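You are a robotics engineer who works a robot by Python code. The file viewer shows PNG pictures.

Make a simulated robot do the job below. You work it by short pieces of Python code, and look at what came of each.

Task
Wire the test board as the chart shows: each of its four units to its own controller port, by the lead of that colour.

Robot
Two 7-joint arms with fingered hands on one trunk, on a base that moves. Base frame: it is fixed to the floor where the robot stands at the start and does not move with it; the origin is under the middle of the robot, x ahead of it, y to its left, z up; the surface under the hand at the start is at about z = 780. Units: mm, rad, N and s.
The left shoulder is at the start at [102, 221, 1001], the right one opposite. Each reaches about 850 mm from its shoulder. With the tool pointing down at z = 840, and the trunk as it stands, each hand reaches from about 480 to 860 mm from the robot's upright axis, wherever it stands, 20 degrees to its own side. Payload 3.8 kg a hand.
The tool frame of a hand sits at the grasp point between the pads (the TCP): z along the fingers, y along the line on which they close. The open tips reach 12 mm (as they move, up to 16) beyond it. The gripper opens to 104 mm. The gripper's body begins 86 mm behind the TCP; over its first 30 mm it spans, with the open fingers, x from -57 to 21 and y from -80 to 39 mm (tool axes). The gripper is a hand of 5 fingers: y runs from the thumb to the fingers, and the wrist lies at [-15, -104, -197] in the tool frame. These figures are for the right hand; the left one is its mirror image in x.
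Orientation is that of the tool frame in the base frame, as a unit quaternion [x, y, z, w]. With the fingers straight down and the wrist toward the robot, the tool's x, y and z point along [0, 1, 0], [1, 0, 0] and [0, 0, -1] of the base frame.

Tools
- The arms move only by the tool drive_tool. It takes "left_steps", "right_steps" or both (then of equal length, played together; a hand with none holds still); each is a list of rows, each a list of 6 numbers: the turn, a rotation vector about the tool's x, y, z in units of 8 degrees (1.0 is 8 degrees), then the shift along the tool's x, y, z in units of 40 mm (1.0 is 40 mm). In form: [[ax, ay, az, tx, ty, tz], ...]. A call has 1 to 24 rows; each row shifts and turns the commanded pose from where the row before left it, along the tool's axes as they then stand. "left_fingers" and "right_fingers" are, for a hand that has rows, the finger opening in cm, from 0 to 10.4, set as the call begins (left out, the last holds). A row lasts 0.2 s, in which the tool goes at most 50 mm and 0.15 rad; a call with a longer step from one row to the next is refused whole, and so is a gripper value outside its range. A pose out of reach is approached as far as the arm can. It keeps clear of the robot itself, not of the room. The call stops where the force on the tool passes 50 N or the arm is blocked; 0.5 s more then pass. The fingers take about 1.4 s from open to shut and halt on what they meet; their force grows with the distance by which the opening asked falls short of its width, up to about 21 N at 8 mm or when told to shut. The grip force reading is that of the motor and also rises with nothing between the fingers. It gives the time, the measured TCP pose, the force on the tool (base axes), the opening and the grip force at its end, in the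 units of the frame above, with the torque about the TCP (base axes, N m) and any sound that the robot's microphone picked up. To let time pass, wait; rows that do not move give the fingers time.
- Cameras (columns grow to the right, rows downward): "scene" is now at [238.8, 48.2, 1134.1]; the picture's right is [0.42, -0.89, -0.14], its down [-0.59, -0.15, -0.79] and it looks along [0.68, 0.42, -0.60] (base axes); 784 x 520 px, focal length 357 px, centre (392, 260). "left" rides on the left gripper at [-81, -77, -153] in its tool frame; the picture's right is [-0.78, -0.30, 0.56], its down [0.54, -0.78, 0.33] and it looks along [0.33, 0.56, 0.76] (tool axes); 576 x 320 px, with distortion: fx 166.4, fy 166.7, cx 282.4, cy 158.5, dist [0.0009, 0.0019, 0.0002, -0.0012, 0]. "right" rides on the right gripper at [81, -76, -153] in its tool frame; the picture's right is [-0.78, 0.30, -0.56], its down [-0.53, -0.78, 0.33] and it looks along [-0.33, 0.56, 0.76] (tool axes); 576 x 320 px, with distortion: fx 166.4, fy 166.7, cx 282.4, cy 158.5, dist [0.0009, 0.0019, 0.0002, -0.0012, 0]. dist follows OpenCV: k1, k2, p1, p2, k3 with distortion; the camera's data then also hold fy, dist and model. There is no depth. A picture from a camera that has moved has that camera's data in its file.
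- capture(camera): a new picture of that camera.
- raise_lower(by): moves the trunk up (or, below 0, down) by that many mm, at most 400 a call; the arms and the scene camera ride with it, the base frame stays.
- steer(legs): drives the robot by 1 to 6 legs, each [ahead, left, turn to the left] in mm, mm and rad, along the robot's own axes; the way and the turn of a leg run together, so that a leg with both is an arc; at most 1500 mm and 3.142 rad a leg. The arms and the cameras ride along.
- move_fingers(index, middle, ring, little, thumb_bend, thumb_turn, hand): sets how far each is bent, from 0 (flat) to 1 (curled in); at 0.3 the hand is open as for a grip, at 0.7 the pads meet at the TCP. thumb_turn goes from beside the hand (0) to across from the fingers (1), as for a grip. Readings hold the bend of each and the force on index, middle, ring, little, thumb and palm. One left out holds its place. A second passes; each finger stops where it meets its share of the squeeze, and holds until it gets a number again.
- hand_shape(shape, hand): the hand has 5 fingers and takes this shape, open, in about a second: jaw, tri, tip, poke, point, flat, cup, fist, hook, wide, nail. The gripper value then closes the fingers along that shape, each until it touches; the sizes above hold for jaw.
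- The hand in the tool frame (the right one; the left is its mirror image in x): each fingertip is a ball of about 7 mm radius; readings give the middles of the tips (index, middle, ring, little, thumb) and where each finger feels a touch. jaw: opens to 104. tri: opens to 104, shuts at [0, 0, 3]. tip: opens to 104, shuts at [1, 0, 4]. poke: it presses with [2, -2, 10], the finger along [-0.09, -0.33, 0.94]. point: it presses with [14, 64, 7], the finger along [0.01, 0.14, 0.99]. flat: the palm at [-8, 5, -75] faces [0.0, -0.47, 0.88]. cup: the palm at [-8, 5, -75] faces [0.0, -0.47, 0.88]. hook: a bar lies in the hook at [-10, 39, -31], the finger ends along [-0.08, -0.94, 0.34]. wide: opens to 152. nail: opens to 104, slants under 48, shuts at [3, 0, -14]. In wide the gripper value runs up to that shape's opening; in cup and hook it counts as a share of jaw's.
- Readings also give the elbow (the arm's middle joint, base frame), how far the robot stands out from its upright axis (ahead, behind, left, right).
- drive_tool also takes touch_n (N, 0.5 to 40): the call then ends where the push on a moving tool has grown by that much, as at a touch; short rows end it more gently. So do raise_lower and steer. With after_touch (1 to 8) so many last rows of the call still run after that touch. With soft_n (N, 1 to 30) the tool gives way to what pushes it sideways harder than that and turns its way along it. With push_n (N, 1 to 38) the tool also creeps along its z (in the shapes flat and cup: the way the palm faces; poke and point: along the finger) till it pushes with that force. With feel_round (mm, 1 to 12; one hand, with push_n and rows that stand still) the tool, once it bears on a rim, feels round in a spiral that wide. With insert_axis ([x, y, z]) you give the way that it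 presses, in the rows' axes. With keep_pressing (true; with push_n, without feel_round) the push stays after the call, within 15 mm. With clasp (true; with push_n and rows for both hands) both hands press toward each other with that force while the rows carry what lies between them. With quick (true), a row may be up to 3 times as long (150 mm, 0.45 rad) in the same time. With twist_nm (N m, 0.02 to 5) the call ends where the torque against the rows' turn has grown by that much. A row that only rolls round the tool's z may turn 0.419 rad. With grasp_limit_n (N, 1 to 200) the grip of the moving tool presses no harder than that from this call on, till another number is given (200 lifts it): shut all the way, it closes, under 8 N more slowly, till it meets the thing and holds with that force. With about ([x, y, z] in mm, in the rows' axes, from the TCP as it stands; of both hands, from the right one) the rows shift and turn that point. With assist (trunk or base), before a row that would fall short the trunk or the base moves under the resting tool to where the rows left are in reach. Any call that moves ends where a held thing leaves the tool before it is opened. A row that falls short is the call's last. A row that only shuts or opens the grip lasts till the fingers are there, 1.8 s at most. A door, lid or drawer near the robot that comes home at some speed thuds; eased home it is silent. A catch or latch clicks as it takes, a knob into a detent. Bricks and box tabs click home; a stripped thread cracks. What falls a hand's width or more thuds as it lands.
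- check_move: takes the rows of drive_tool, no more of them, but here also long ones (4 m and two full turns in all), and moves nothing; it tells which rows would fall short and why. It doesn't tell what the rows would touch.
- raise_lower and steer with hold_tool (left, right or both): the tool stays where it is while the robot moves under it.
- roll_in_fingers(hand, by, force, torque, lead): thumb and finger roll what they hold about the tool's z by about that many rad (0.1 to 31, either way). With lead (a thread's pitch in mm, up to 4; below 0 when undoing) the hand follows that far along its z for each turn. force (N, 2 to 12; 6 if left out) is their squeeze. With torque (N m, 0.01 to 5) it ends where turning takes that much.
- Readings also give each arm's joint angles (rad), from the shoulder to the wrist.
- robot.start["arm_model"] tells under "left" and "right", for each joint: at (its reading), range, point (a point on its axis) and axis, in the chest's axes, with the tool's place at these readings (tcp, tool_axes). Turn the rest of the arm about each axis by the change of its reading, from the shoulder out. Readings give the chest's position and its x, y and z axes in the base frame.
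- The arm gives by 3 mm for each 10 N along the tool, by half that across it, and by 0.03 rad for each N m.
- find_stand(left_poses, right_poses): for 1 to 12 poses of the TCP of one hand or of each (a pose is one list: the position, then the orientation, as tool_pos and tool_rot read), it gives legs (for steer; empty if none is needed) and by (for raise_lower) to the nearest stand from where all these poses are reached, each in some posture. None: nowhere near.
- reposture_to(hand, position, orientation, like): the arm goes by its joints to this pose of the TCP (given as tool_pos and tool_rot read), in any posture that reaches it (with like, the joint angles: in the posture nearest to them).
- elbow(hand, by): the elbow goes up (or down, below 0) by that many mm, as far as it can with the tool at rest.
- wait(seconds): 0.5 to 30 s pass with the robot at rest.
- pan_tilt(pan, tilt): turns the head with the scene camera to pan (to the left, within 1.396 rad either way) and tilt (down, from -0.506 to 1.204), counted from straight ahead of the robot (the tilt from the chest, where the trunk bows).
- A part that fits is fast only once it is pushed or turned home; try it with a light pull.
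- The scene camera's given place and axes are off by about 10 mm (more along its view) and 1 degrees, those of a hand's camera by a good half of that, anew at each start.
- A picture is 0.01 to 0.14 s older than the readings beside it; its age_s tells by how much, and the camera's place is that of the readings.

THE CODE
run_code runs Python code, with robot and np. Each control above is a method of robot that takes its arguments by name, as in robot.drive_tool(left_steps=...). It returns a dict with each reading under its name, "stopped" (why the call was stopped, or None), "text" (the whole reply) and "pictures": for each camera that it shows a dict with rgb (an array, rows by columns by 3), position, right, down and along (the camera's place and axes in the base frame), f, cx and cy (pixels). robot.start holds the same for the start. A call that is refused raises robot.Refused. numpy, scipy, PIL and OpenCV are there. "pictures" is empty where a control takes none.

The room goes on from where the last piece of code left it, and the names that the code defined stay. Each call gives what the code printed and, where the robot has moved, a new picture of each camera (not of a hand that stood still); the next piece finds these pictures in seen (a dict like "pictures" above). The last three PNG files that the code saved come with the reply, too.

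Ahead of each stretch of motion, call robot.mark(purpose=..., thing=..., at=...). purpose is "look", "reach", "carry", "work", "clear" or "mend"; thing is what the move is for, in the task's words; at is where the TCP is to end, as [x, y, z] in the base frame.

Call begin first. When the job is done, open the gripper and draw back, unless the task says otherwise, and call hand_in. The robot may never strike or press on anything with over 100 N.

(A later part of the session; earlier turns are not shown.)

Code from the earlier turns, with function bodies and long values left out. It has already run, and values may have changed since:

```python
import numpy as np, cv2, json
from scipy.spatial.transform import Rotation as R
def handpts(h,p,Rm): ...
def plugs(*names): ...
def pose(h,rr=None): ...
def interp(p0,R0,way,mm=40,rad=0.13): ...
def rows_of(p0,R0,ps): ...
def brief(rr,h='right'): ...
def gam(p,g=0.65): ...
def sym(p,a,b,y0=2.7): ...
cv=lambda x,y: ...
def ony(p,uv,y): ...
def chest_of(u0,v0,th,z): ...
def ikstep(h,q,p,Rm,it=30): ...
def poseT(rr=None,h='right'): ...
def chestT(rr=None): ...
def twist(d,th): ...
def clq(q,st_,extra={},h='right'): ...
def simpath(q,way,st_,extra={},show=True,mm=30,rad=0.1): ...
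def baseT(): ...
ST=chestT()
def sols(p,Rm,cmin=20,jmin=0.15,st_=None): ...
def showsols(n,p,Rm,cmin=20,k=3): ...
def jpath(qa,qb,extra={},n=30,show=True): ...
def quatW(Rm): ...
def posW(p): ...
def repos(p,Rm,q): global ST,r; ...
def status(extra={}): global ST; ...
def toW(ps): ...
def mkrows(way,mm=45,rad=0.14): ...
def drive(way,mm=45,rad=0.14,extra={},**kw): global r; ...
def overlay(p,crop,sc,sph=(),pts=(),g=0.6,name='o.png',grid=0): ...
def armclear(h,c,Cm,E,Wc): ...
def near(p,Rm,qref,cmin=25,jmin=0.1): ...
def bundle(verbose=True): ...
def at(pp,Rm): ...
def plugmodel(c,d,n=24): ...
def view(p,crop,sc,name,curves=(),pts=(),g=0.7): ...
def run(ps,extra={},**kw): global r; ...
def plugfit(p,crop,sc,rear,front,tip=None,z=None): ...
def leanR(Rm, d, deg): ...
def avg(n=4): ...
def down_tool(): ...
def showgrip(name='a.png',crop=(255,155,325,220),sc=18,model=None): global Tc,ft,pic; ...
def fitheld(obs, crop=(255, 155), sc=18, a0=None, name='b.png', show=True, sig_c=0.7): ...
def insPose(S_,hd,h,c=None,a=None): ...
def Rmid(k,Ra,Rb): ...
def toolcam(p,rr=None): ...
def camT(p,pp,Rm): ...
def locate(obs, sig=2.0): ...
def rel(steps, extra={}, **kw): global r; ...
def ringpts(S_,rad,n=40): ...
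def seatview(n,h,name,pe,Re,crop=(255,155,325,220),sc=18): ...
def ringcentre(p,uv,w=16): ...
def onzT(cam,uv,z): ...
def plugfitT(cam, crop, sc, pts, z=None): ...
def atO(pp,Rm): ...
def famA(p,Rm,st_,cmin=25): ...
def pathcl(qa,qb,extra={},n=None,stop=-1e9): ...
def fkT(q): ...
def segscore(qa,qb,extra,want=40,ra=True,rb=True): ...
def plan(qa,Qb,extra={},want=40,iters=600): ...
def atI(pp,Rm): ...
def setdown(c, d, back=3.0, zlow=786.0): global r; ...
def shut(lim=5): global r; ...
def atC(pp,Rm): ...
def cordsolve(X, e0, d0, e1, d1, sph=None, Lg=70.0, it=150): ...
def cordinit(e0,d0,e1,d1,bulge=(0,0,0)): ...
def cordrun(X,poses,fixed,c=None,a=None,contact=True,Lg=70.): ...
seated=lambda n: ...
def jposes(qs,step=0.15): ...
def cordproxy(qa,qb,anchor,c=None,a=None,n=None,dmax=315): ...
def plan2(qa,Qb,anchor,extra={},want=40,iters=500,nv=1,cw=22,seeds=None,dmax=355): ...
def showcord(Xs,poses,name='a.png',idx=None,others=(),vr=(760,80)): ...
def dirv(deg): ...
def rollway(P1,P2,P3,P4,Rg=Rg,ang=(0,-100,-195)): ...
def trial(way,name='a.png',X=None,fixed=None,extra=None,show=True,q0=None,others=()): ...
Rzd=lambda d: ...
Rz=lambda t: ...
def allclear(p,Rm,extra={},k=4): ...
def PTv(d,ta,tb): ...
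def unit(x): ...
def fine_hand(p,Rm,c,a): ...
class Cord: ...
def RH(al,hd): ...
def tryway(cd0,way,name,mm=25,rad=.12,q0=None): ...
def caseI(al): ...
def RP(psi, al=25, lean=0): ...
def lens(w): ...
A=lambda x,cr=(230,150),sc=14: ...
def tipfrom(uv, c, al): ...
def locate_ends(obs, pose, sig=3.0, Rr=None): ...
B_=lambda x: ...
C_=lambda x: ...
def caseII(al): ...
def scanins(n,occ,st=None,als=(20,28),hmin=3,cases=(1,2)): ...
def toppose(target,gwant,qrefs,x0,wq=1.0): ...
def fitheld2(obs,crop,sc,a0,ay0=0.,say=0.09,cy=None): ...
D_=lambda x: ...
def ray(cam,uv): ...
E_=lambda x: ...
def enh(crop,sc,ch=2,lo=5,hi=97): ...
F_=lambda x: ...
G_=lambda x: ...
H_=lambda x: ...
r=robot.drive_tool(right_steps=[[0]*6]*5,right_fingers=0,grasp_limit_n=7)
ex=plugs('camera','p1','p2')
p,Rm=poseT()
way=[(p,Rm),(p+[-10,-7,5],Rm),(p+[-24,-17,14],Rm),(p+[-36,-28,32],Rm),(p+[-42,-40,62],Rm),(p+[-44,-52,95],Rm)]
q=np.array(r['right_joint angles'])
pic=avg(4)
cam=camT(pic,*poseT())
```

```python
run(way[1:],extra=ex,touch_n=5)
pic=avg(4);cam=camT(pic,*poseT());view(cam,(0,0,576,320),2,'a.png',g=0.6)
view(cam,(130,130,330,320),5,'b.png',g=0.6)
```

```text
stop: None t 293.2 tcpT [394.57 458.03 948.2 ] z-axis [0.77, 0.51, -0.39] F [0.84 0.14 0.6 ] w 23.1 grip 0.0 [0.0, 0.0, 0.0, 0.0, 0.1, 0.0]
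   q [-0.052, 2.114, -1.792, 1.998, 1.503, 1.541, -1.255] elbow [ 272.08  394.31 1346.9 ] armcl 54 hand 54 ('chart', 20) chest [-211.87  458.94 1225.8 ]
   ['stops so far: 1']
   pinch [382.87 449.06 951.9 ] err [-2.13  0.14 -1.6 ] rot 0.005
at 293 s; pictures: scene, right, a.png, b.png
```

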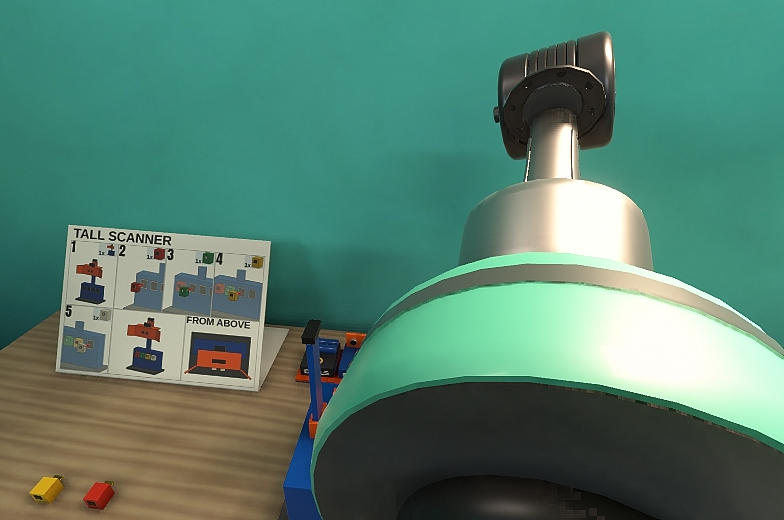

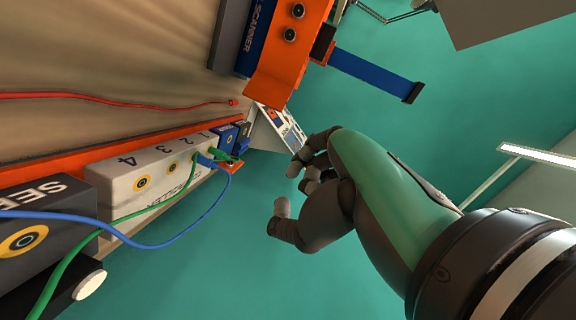

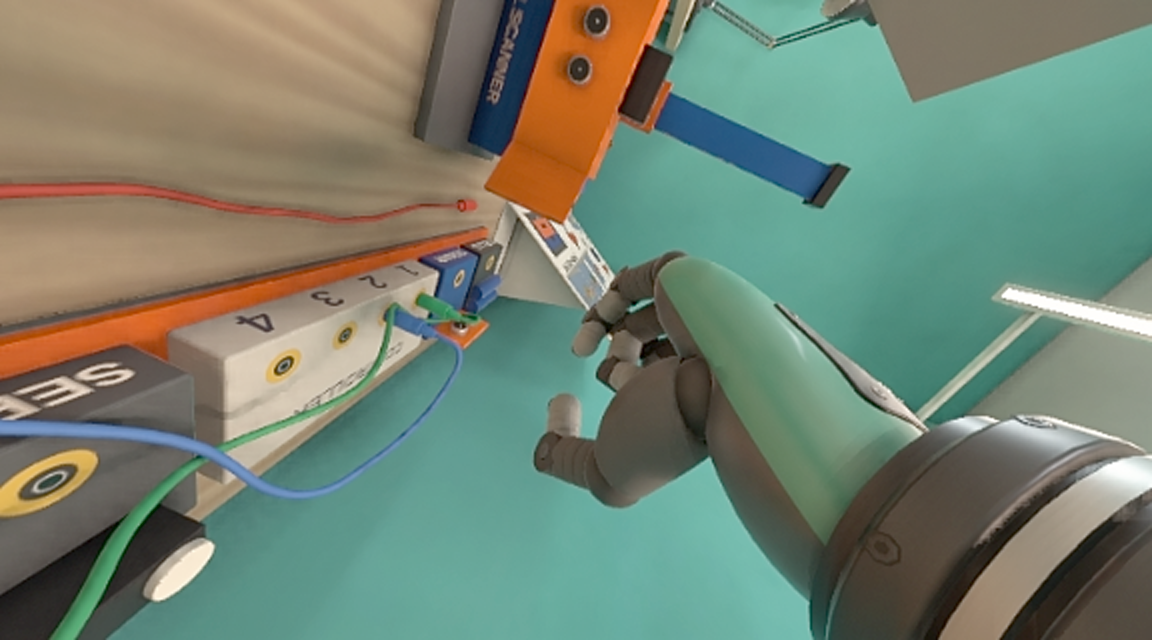

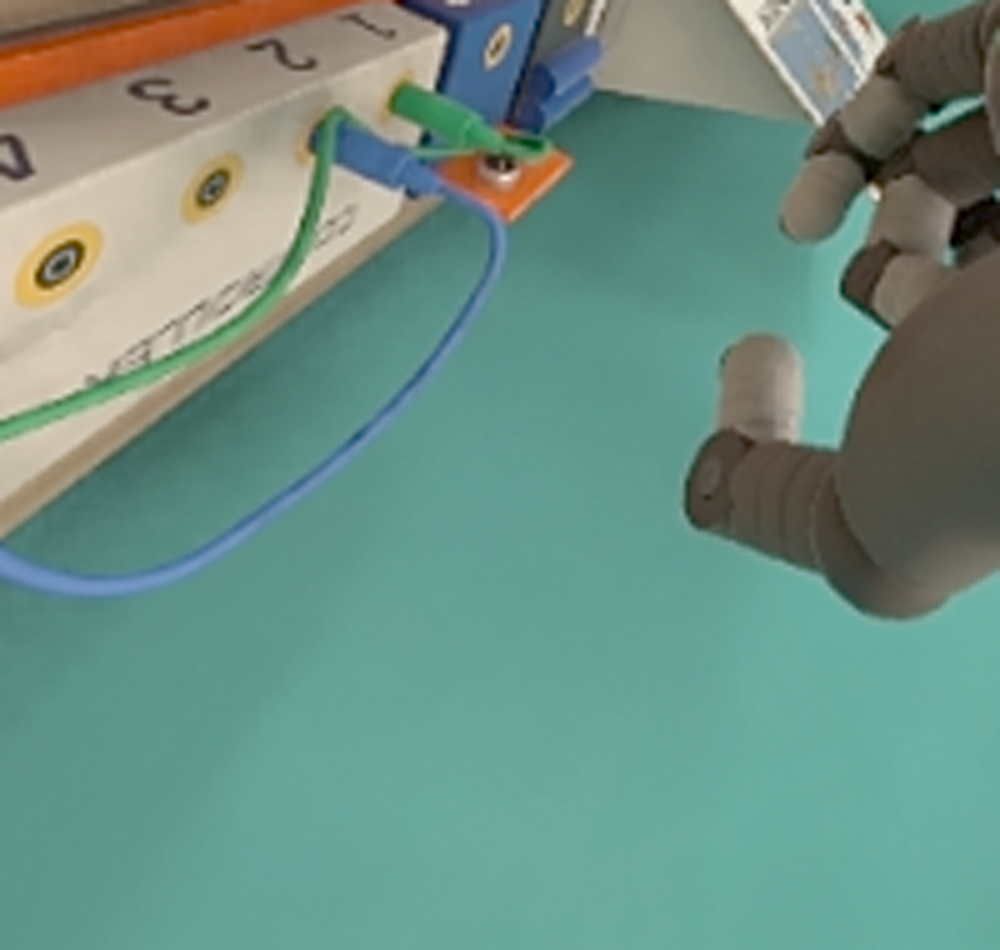

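```python
p,Rm=poseT();q=np.array(r['right_joint angles'])
RG=RP(-90,27,0)
pE,_=at([355,175,880],RG)
showsols('hover',pE,RG)
from scipy.spatial.transform import Slerp
sl=Slerp([0,1],R.from_matrix([Rm,RG]));print(np.degrees(np.linalg.norm(R.from_matrix(Rm.T@RG).as_rotvec())))
way=[(np.array([385,380,965.]),sl(.25).as_matrix()),(np.array([370,300,960.]),sl(.5).as_matrix()),(np.array([360,225,925.]),sl(.78).as_matrix()),(pE,RG)]
q2=simpath(q,way,ST,ex)
print(len(interp(p,Rm,way,45,0.14)))
```

```text
hover 78
     [1.91, 1.12, 2.07, 1.39, 0.35, 1.09, -0.35] cl 93 E [ 303.38  481.76 1236.57] 49
     [1.49, 1.0, 2.17, 1.39, -2.43, -1.2, 2.59] cl 82 E [ 295.23  515.31 1186.49] 29
104.35564305744272
   -> [385. 380. 965.] q [-0.28, 2.26, -1.82, 1.9, 1.2, 1.47, -0.98] elbow [ 260.61  436.31 1379.58] arm 64 (end 124) hand 62 ('rib1', 17) err 0.0
   -> [370. 300. 960.] q [-0.49, 2.24, -1.79, 1.74, 0.93, 1.4, -0.83] elbow [ 270.57  464.66 1361.6 ] arm 137 (end 155) hand 80 ('rib1', 17) err 0.0
   -> [360. 225. 925.] q [-0.75, 2.15, -1.55, 1.58, 0.62, 1.22, -0.62] elbow [ 289.23  481.37 1314.15] arm 112 (end 112) hand 77 ('rib1', 1) err 0.0
   -> [354.2  170.24 865.59] q [-1.07, 1.98, -1.14, 1.39, 0.23, 1.07, -0.27] elbow [ 303.85  467.56 1250.69] arm 93 (end 93) hand 57 ('rib1', 1) err 0.0
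15
at 293 s; pictures: none, as the robot has not moved
```

```python
robot.mark(purpose='reach',thing='blue lead free plug',at=posW(pE))
run(interp(p,Rm,way,45,0.14),extra=ex,right_fingers=2.2)
pic=avg(4);cam=camT(pic,*poseT());view(cam,(0,0,576,320),2,'a.png',g=0.7)
```

```text
stop: None t 296.9 tcpT [355.55 169.98 865.2 ] z-axis [0.01, -0.45, -0.89] F [-1.   -0.93  0.1 ] w 23.1 grip 0.0 [0.1, 0.0, 0.0, 0.1, 0.0, 0.0]
   q [-0.829, 1.95, -1.262, 1.389, 0.077, 1.063, -0.18] elbow [ 300.4   449.42 1265.2 ] armcl 92 hand 59 ('pl_camera', 14) chest [-212.11  459.29 1222.5 ]
   ['stops so far: 1']
   pinch [356.22 174.74 879.62] err [ 1.35 -0.26 -0.39] rot 0.011
at 297 s; pictures: scene, right, a.png
```

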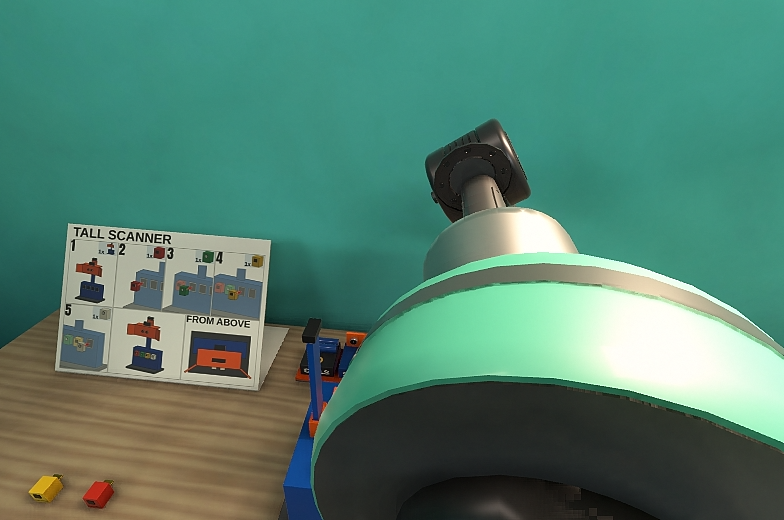

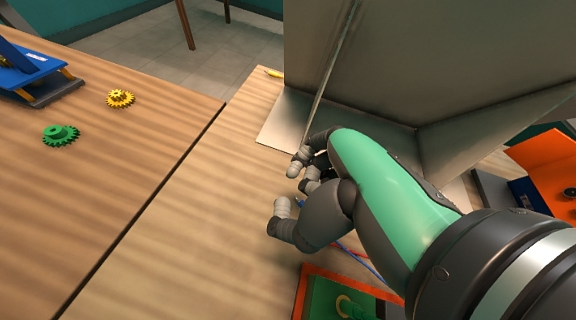

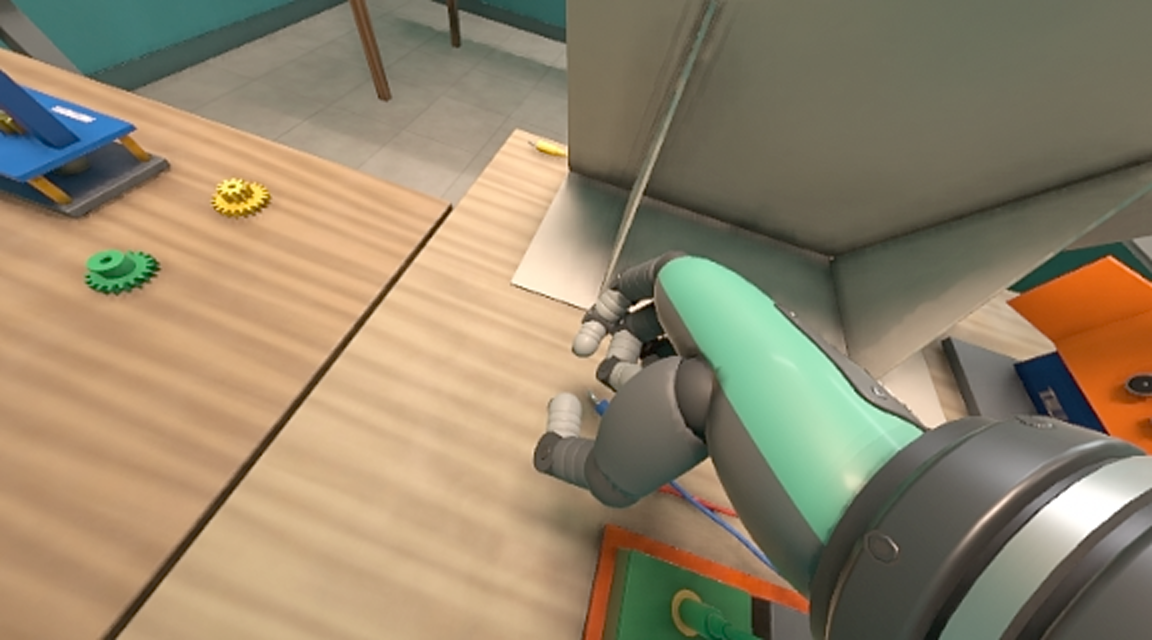

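```python
view(cam,(280,180,400,290),9,'a.png',g=0.7)
view(cam,(285,190,315,215),36,'b.png',g=0.7)
for uv in [(295.5,197.5),(299,202),(336,241),(350,252),(384,281),(332,245),(345,250),(367,256)]:
    print(uv,onzT(cam,np.array(uv),788))
```

```text
(295.5, 197.5) [326.2  196.31 788.  ]
(299, 202) [331.15 203.42 788.  ]
(336, 241) [366.54 268.39 788.  ]
(350, 252) [373.82 289.82 788.  ]
(384, 281) [392.81 338.29 788.  ]
(332, 245) [373.5  263.46 788.  ]
(345, 250) [373.66 282.52 788.  ]
(367, 256) [370.87 314.37 788.  ]
at 297 s; pictures: a.png, b.png
```

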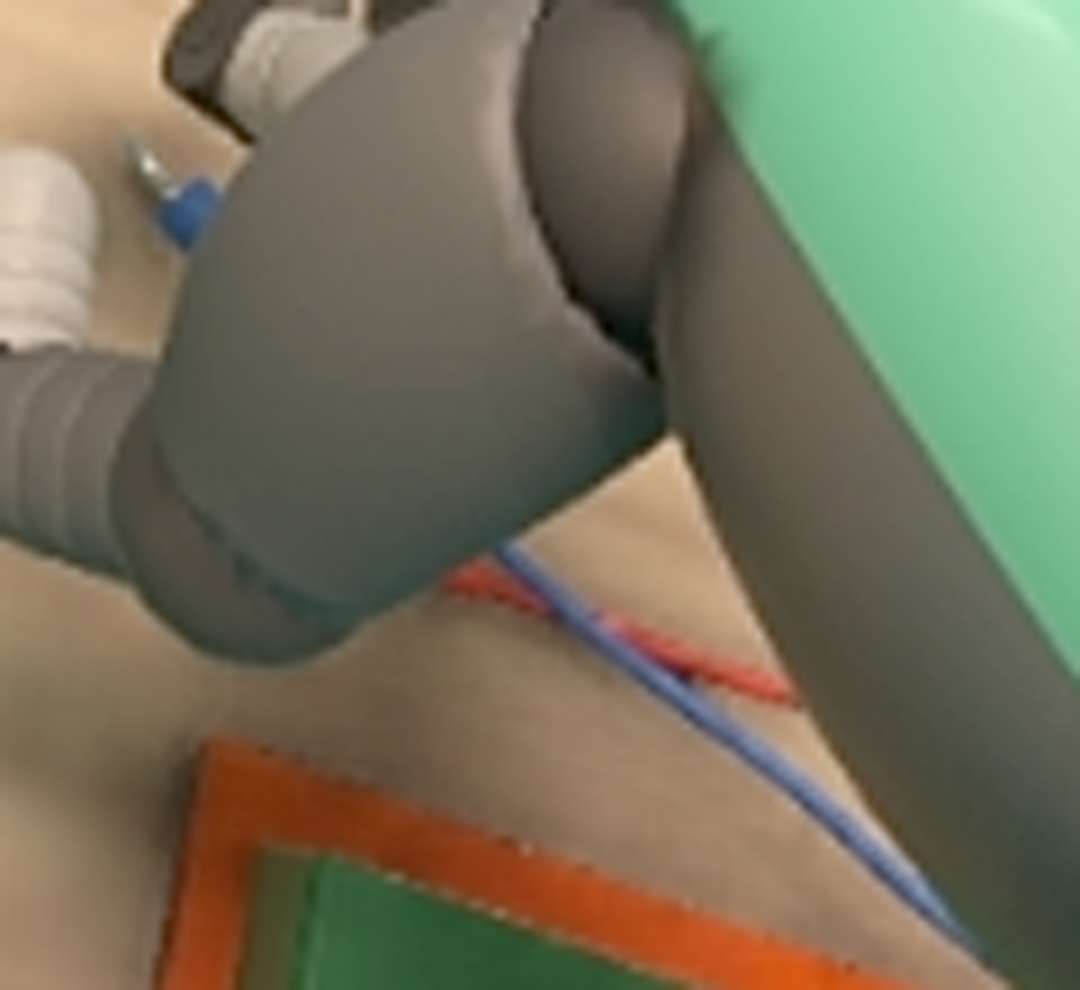

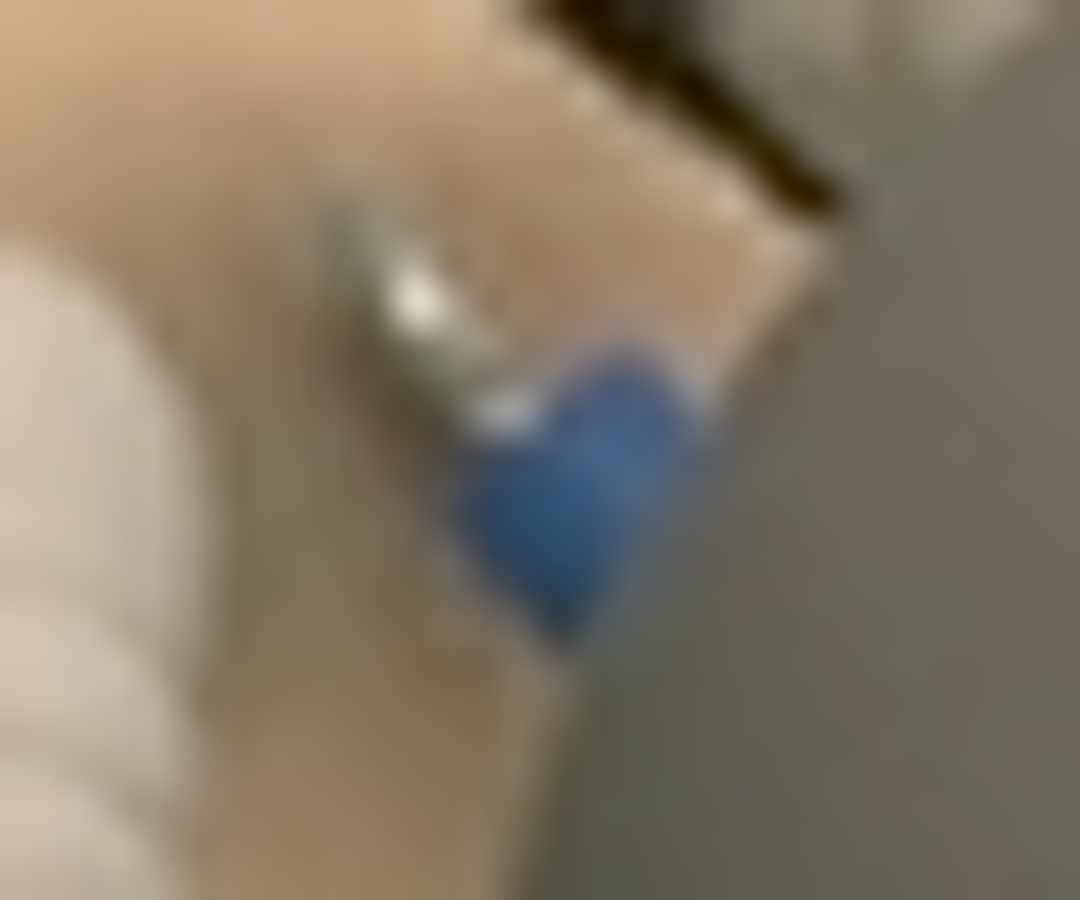

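```python
c,d=plugfitT(cam,(285,190),36,{25.5:(340,190),12.5:(535,430)})
psi=np.degrees(np.arctan2(d[1],d[0]));print(psi)
exr=dict(ex);exr['redR']=(366,378,214,265,782,794)
q=np.array(r['right_joint angles'])
for ps_ in (psi,):
    RG=RP(ps_,27,0);pH,_=at([c[0]-3*d[0],c[1]-3*d[1],818],RG);pG,_=at([c[0]-3*d[0],c[1]-3*d[1],790],RG)
    print(allclear(pG,RG,exr,6));simpath(q,[(pH,RG),(pG,RG)],ST,exr)
P_,rad_=handpts('right',pG,RG);print(np.c_[P_,rad_].round(0))
```

```text
plug [337.46 215.06 788.  ] dir [-0.553, -0.833, 0.0] res [ 0.02  0.03 -0.02 -0.03]
-123.54898680718601
[(-10.4, 'pl_camera', 15), (-4.0, 'redR', 11), (-0.3, 'table', 3), (12.5, 'board', 14), (14.6, 'fcam', 16), (19.0, 'flens', 16)]
   -> [335.82 214.04 803.59] q [-0.81, 1.65, -1.1, 1.05, 0.2, 1.37, 0.26] elbow [ 298.9   384.47 1208.1 ] arm 54 (end 54) hand 3 ('pl_camera', 15) err 0.0
   -> [335.82 214.04 775.59] q [-0.77, 1.54, -1.02, 0.94, 0.07, 1.37, 0.34] elbow [ 291.99  364.28 1185.97] arm 26 (end 26) hand -10 ('pl_camera', 15) err 0.0
[[313. 235. 793.   8.]
 [303. 250. 809.  10.]
 [331. 253. 848.  13.]
 [370. 197. 791.   8.]
 [391. 207. 825.  11.]
 [390. 227. 856.  21.]
 [329. 248. 799.   9.]
 [341. 262. 795.   9.]
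 [354. 278. 797.   8.]
 [347. 234. 798.   8.]
 [359. 249. 798.   8.]
 [368. 263. 798.   8.]
 [365. 287. 829.  14.]
 [363. 264. 853.  22.]
 [397. 271. 847.  18.]
 [412. 248. 880.  34.]
 [441. 244. 905.  38.]
 [404. 166. 960.  21.]
 [422. 199. 943.  10.]
 [434. 217. 932.  10.]
 [479. 242. 944.  48.]]
at 297 s; pictures: none, as the robot has not moved
```

```python
scanins('servo',('camera','p1','p2'),als=(20,27),hmin=0,cases=(2,))
print()
scanins('p3',('camera','p1','p2','servo'),als=(20,27),hmin=0,cases=(2,))
print()
scanins('p4',('camera','p1','p2','servo','p3'),als=(20,27),hmin=0,cases=(1,2))
```

```text
servo case 2 20 145 [(1.1, 'cbase', 17), (4.1, 'table', 17)] [-0.52, 1.75, -1.13, 1.99, -0.25, -1.59, 1.87] cl 16
servo case 2 20 150 [(1.1, 'cbase', 17), (4.1, 'table', 17)] [-0.5, 1.74, -1.19, 1.98, -0.36, -1.6, 1.89] cl 20
servo case 2 20 155 [(1.1, 'cbase', 17), (4.1, 'table', 17)] [-0.51, 1.73, -1.23, 1.95, -0.46, -1.62, 1.9] cl 21
servo case 2 20 160 [(1.1, 'cbase', 17), (4.1, 'table', 17)] [-0.15, 1.71, -1.59, 1.92, -0.6, -1.6, 1.88] cl 21
servo case 2 20 165 [(1.1, 'cbase', 17), (4.1, 'table', 17)] [0.2, 1.71, -1.96, 1.89, -0.74, -1.59, 1.86] cl 22
servo case 2 20 170 [(1.1, 'cbase', 17), (4.1, 'table', 17)] [0.12, 1.7, -1.92, 1.85, 2.32, 1.61, -1.25] cl 26
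servo case 2 20 175 [(1.6, 'cbase', 17), (4.1, 'table', 17)] [-0.03, 1.68, -1.83, 1.8, 2.25, 1.64, -1.21] cl 31
servo case 2 20 180 [(3.9, 'cbase', 17), (4.1, 'table', 17)] [0.28, 1.68, -2.15, 1.75, -1.0, -1.63, 1.93] cl 24
servo case 2 20 -175 [(4.1, 'table', 17), (8.3, 'cbase', 17)] [0.06, 1.65, -1.98, 1.69, -1.06, -1.67, 1.96] cl 16
servo case 2 20 -170 [(4.1, 'table', 17), (13.3, 'rib1', 20)] [-0.42, 1.62, -1.56, 1.63, 2.04, 1.72, -1.15] cl 13
servo case 2 20 -165 [(4.1, 'table', 17), (15.2, 'pl_camera', 4)] [0.01, 1.61, -1.99, 1.57, 1.95, 1.73, -1.14] cl 16
servo case 2 20 -160 [(4.1, 'table', 17), (10.2, 'pl_camera', 4)] no arm
servo case 2 20 -155 [(4.1, 'table', 17), (5.8, 'pl_camera', 4)] no arm
servo case 2 20 -150 [(2.5, 'pl_camera', 4), (4.1, 'table', 17)] [-0.17, 1.53, -1.89, 1.35, -1.37, -1.81, 2.05] cl 52
servo case 2 20 -145 [(1.3, 'pl_camera', 4), (4.1, 'table', 17)] [-0.33, 1.51, -1.73, 1.27, -1.44, -1.83, 2.07] cl 67
servo case 2 20 -140 [(1.2, 'pl_camera', 4), (4.1, 'table', 17)] [-0.82, 1.48, -1.2, 1.18, 1.58, 1.82, -1.06] cl 77
servo case 2 27 140 [(6.1, 'rib2', 20), (6.7, 'fservo', 0)] [-0.72, 1.87, -0.97, 2.04, -0.13, -1.47, 2.05] cl 6
servo case 2 27 145 [(9.5, 'fservo', 0), (21.9, 'cbase', 17)] [-0.54, 1.83, -1.15, 2.03, -0.28, -1.48, 2.01] cl 22
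servo case 2 27 150 [(12.3, 'fservo', 0), (21.9, 'cbase', 17)] [-0.57, 1.82, -1.18, 2.01, -0.38, -1.5, 2.03] cl 26
servo case 2 27 155 [(15.2, 'fservo', 0), (21.9, 'cbase', 17)] [-0.61, 1.81, -1.18, 1.98, -0.48, -1.52, 2.05] cl 27
servo case 2 27 160 [(18.1, 'fservo', 0), (21.9, 'cbase', 17)] [-0.68, 1.8, -1.17, 1.95, -0.57, -1.55, 2.07] cl 29
servo case 2 27 165 [(20.9, 'fservo', 0), (21.9, 'cbase', 17)] [-0.5, 1.77, -1.35, 1.92, -0.69, -1.55, 2.05] cl 31
servo case 2 27 170 [(21.9, 'cbase', 17), (23.7, 'fservo', 0)] [-0.63, 1.76, -1.28, 1.88, -0.77, -1.58, 2.08] cl 35
servo case 2 27 175 [(22.0, 'cbase', 17), (24.9, 'table', 17)] [-0.47, 1.74, -1.44, 1.83, -0.88, -1.58, 2.07] cl 38
servo case 2 27 180 [(22.9, 'cbase', 17), (24.9, 'table', 17)] [-0.31, 1.72, -1.61, 1.78, -0.99, -1.58, 2.07] cl 28
servo case 2 27 -175 [(23.4, 'rib1', 20), (24.1, 'pl_camera', 4)] [-0.15, 1.71, -1.79, 1.73, -1.09, -1.58, 2.07] cl 23
servo case 2 27 -170 [(18.9, 'pl_camera', 4), (22.9, 'rib1', 20)] [0.01, 1.7, -1.96, 1.67, -1.19, -1.59, 2.08] cl 22
servo case 2 27 -165 [(14.0, 'pl_camera', 4), (20.1, 'fservo', 3)] [0.18, 1.69, -2.13, 1.61, -1.28, -1.6, 2.09] cl 27
servo case 2 27 -160 [(9.4, 'pl_camera', 4), (17.1, 'fservo', 3)] [-0.14, 1.65, -1.86, 1.54, 1.83, 1.66, -1.03] cl 36
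servo case 2 27 -155 [(5.6, 'pl_camera', 4), (14.1, 'fservo', 3)] [0.05, 1.63, -2.07, 1.47, 1.75, 1.68, -1.02] cl 47
servo case 2 27 -150 [(3.1, 'pl_camera', 4), (11.0, 'fservo', 3)] [-0.92, 1.6, -1.15, 1.4, -1.41, -1.74, 2.14] cl 61
servo case 2 27 -145 [(2.6, 'pl_camera', 4), (7.8, 'fservo', 3)] no arm
servo case 2 27 -140 [(2.5, 'pl_camera', 5), (4.6, 'fservo', 3)] [0.08, 1.55, -2.16, 1.24, 1.59, 1.79, -0.99] cl 87

p3 case 2 20 -165 [(1.9, 'pl_p2', 0), (4.1, 'table', 17)] [-0.62, 1.75, -1.15, 1.78, -1.11, -1.56, 1.85] cl 57
p3 case 2 20 -160 [(4.1, 'table', 17), (4.6, 'pl_p2', 0)] [-0.52, 1.73, -1.25, 1.73, -1.22, -1.55, 1.87] cl 65
p3 case 2 20 -155 [(4.1, 'table', 17), (7.4, 'pl_p2', 0)] [-0.44, 1.72, -1.33, 1.67, -1.32, -1.55, 1.89] cl 74
p3 case 2 20 -150 [(4.1, 'table', 17), (10.1, 'pl_p2', 0)] [-0.75, 1.72, -1.08, 1.6, -1.36, -1.6, 1.93] cl 72
p3 case 2 20 -145 [(4.1, 'table', 17), (12.8, 'pl_p2', 0)] [-0.36, 1.69, -1.43, 1.54, -1.51, -1.57, 1.95] cl 63
p3 case 2 20 -140 [(4.1, 'table', 17), (11.8, 'pl_servo', 15)] [-0.36, 1.67, -1.43, 1.47, -1.59, -1.59, 1.98] cl 56
p3 case 2 20 -135 [(3.2, 'pl_servo', 15), (4.1, 'table', 17)] [0.19, 1.65, -1.93, 1.39, -1.73, -1.57, 2.01] cl 50
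p3 case 2 27 -165 [(1.8, 'pl_p2', 0), (24.9, 'table', 17)] [-0.74, 1.84, -1.08, 1.81, -1.1, -1.51, 1.98] cl 64
p3 case 2 27 -160 [(4.6, 'pl_p2', 0), (24.9, 'table', 17)] [-0.69, 1.82, -1.13, 1.76, -1.2, -1.51, 2.0] cl 72
p3 case 2 27 -155 [(7.3, 'pl_p2', 0), (24.9, 'table', 17)] [-0.66, 1.8, -1.17, 1.7, -1.3, -1.51, 2.01] cl 80
p3 case 2 27 -150 [(10.1, 'pl_p2', 0), (24.9, 'table', 17)] [-0.64, 1.78, -1.19, 1.64, -1.39, -1.52, 2.03] cl 83
p3 case 2 27 -145 [(12.8, 'pl_p2', 0), (19.1, 'pl_servo', 15)] [-0.64, 1.77, -1.2, 1.58, -1.48, -1.53, 2.05] cl 76
p3 case 2 27 -140 [(11.4, 'pl_servo', 15), (15.4, 'pl_p2', 0)] [-0.66, 1.75, -1.18, 1.51, -1.57, -1.55, 2.07] cl 70
p3 case 2 27 -135 [(3.9, 'pl_servo', 15), (16.2, 'pl_camera', 20)] [-0.71, 1.73, -1.14, 1.44, -1.65, -1.57, 2.09] cl 58
p3 case 2 27 -90 [(1.8, 'fcam', 17), (4.2, 'fservo', 5)] [-0.66, 1.24, -0.2, 0.57, -0.02, 1.84, -0.64] cl 18
p3 case 2 27 -85 [(5.0, 'wall', 20), (6.6, 'fservo', 5)] no arm

p4 case 2 20 -165 [(1.7, 'pl_p3', 0), (4.0, 'table', 17)] [-0.35, 1.7, -1.47, 1.72, -1.18, -1.6, 1.89] cl 57
p4 case 2 20 -160 [(4.0, 'table', 17), (4.6, 'pl_p3', 0)] [-0.22, 1.69, -1.61, 1.66, -1.28, -1.6, 1.91] cl 63
p4 case 2 27 -165 [(1.7, 'pl_p3', 0), (8.8, 'pl_servo', 4)] [-0.63, 1.78, -1.25, 1.75, -1.16, -1.55, 2.02] cl 64
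p4 case 2 27 -160 [(3.5, 'pl_servo', 4), (4.5, 'pl_p3', 0)] [-0.58, 1.76, -1.31, 1.7, -1.26, -1.56, 2.03] cl 71
at 297 s; pictures: none, as the robot has not moved
```

```python
p,Rm=poseT()
RG=RP(-116,26,0);g=c-3*d
pH,_=at([g[0],g[1],818],RG);pG,_=at([g[0],g[1],790],RG)
exr=plugs('p1','p2');exr['camplug']=(428,440,265,277,819,856);exr['redR']=(366,378,214,265,782,794)
print(allclear(pG,RG,exr,6));simpath(q,[(pH,RG),(pG,RG)],ST,exr)
robot.mark(purpose='reach',thing='blue lead free plug',at=posW(pG))
run(interp(p,Rm,[(pH+[0,0,12],RG),(pH,RG)],25,0.12),extra=exr)
pic=avg(4);cam=camT(pic,*poseT());view(cam,(0,0,576,320),2,'a.png',g=0.7)
view(cam,(265,160,325,220),18,'b.png',g=0.6)
```

```text
[(-1.3, 'redR', 11), (-0.3, 'table', 3), (0.3, 'camplug', 15), (18.4, 'board', 14), (18.9, 'fcam', 16), (20.5, 'flens', 16)]
   -> [336.42 213.86 803.51] q [-0.82, 1.71, -1.09, 1.13, 0.15, 1.29, 0.18] elbow [ 301.51  396.76 1217.94] arm 55 (end 55) hand 20 ('redR', 3) err 0.0
   -> [336.42 213.86 775.51] q [-0.8, 1.6, -1.0, 1.03, 0.02, 1.29, 0.26] elbow [ 296.27  376.   1197.02] arm 27 (end 27) hand -1 ('redR', 11) err 0.0
stop: None t 298.3 tcpT [336.29 212.43 803.1 ] z-axis [-0.2, -0.39, -0.9] F [ 0.79 -0.66  0.  ] w 23.1 grip 0.0 [0.0, 0.0, 0.0, 0.0, 0.0, 0.0]
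   q [-0.796, 1.691, -1.105, 1.112, 0.126, 1.304, 0.194] elbow [ 299.63  395.07 1218.3 ] armcl 52 hand 19 ('redR', 3) chest [-211.72  458.7  1222.5 ]
   ['stops so far: 1']
   pinch [339.14 216.11 817.57] err [-0.13 -1.43 -0.41] rot 0.011
at 298 s; pictures: scene, right, a.png, b.png
```

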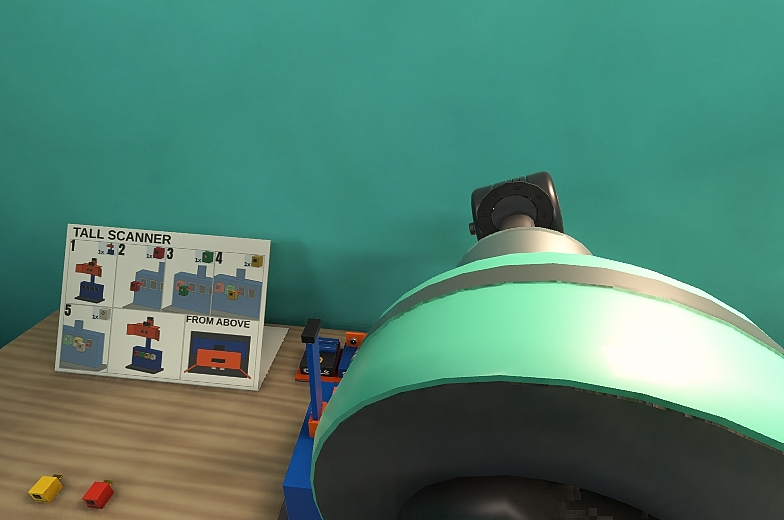

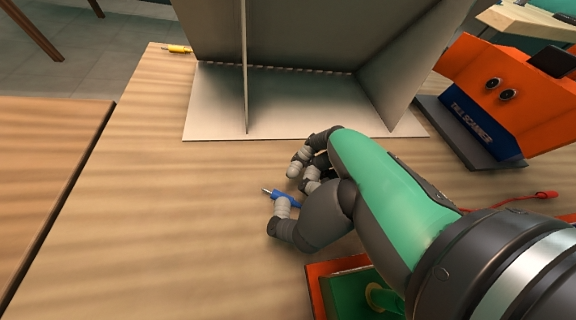

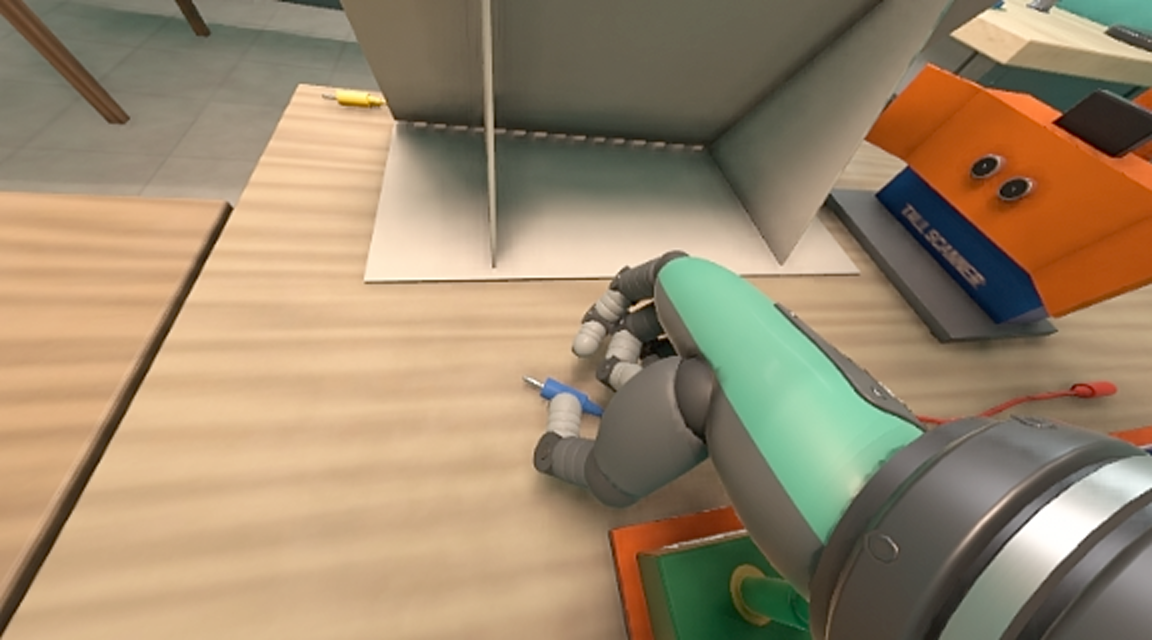

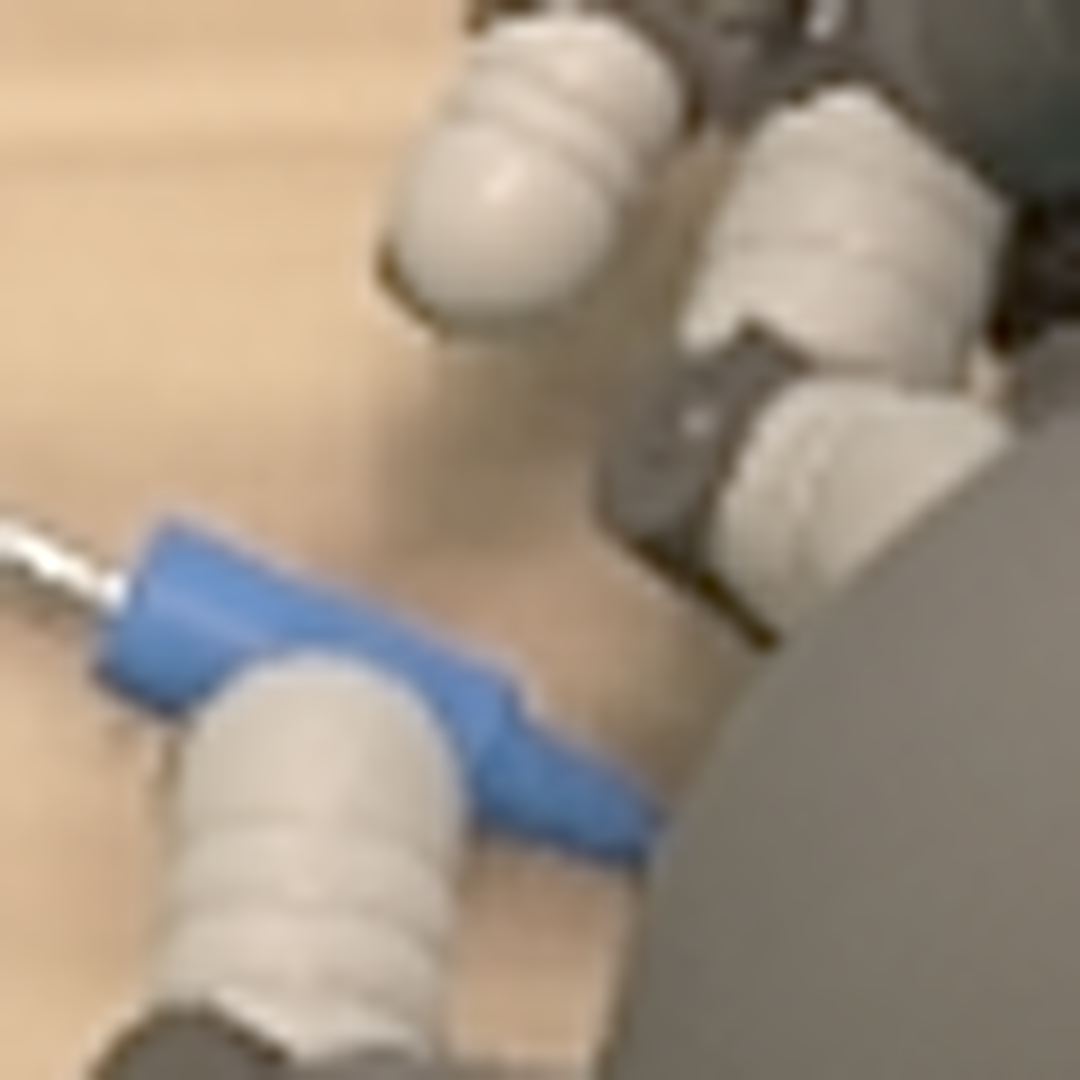

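```python
view(cam,(255,175,310,220),20,'a.png',g=0.7)
c,d=plugfitT(cam,(265,160),18,{25.5:(-50,508),12.5:(132,592),-12.5:(490,752),-22.5:(660,832)})
view(cam,(255,175,310,220),20,'b.png',plugmodel(c,d),g=0.7)
print(np.degrees(np.arctan2(d[1],d[0])))
```

```text
plug [338.76 216.48 788.  ] dir [-0.503, -0.864, 0.0] res [ 0.47  0.23  0.46  0.17  0.26  0.27 -1.22 -0.54]
-120.22877935821828
at 298 s; pictures: a.png, b.png
```

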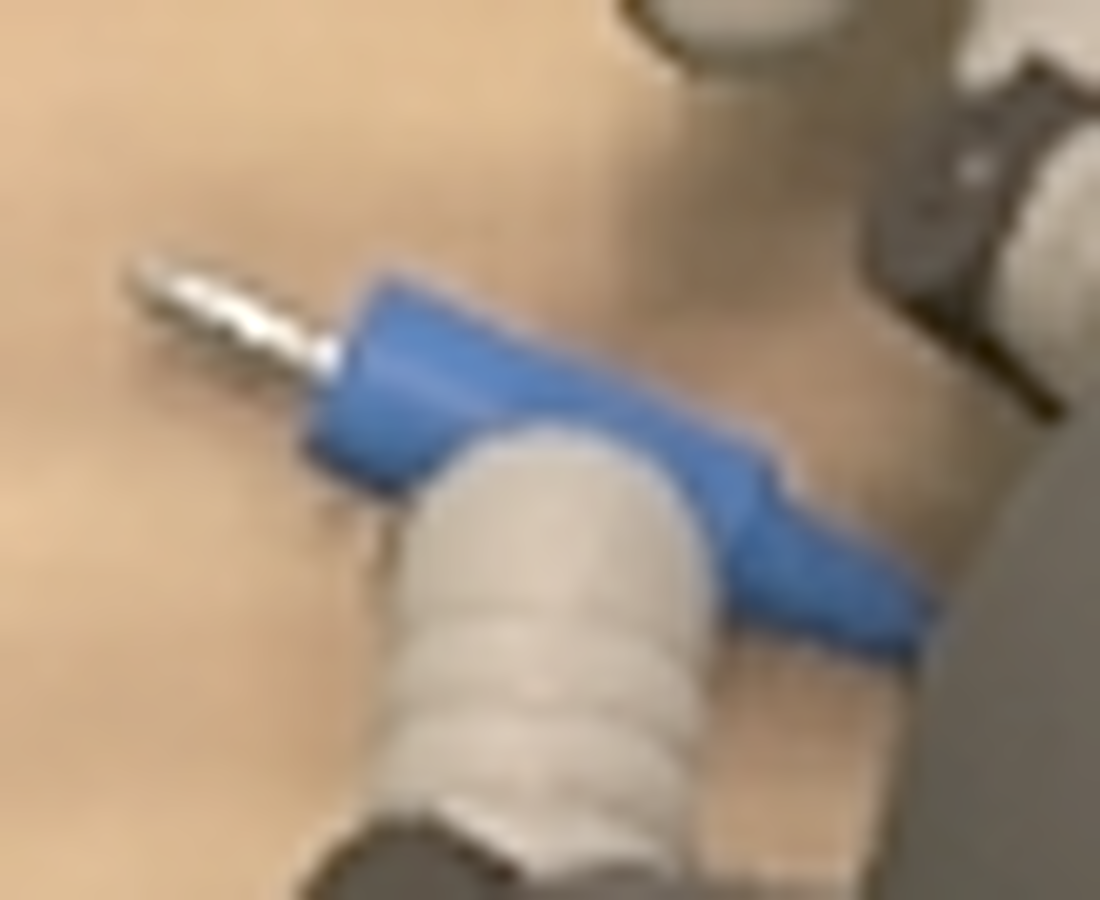

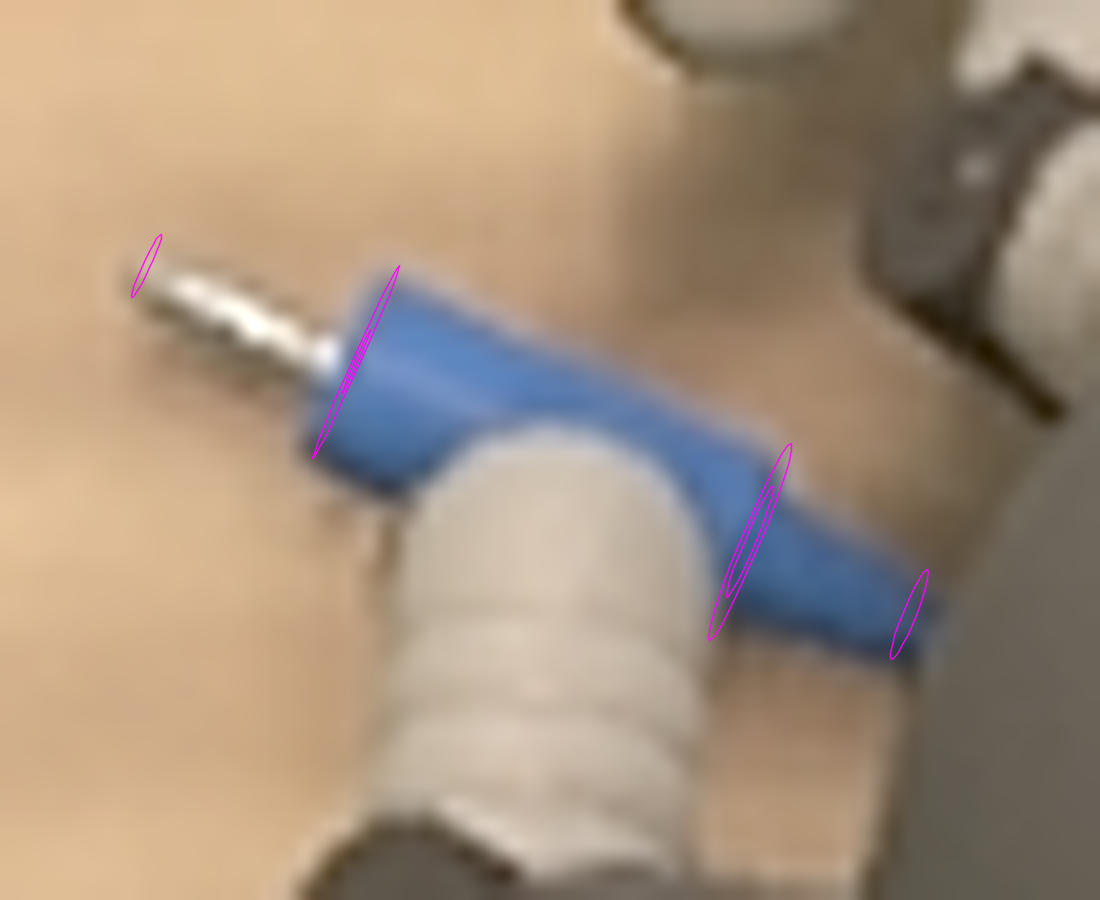

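```python
c=c+0.5*d
setdown(c,d)
print(r['right_touch'] if 'right_touch' in r else None, r['right_finger forces'])
p,Rm=poseT();ft=np.array(r['right_fingertips']);print('tips',p+Rm@ft[0],p+Rm@ft[4])
pic=avg(4);cam=camT(pic,*poseT());view(cam,(255,160,325,220),16,'a.png',g=0.6)
```

```text
shift [ 1.9  2.  -0. ] 21.12152723853046
stop: stopped in row 15 (right hand): the force on the tool changed by as much as was asked; the commanded pose now lies on the row's line, as far along as the tool got t 302.0 tcpT [340.   215.79 774.7 ] z-axis [-0.2, -0.39, -0.9] F [ 0.2  -0.04  2.7 ] w 22.7 grip 0.1 [0.1, 0.1, 0.0, 0.0, 2.2, 0.1]
   q [-0.747, 1.578, -1.019, 0.998, -0.014, 1.311, 0.284] elbow [ 296.39  374.71 1194.8 ] armcl 24 hand -3 ('table', 3) chest [-212.05  459.07 1222.5 ]
   ['stops so far: 1', "stopped in row 15 (right hand): the force on the tool changed by as much as was asked; the commanded pose now lies on the row's line, as far along as the tool got"]
   moved [  3.71   3.35 -28.4 ] tip z 791.1 touch [None, None, None, None, [-1.9, -21.0, -6.7]]
[None, None, None, None, [-1.9, -21.0, -6.7]] [0.1, 0.1, 0.0, 0.0, 2.2, 0.1]
tips [324.74 228.61 788.91] [358.63 210.49 789.31]
at 302 s; pictures: scene, right, a.png
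```

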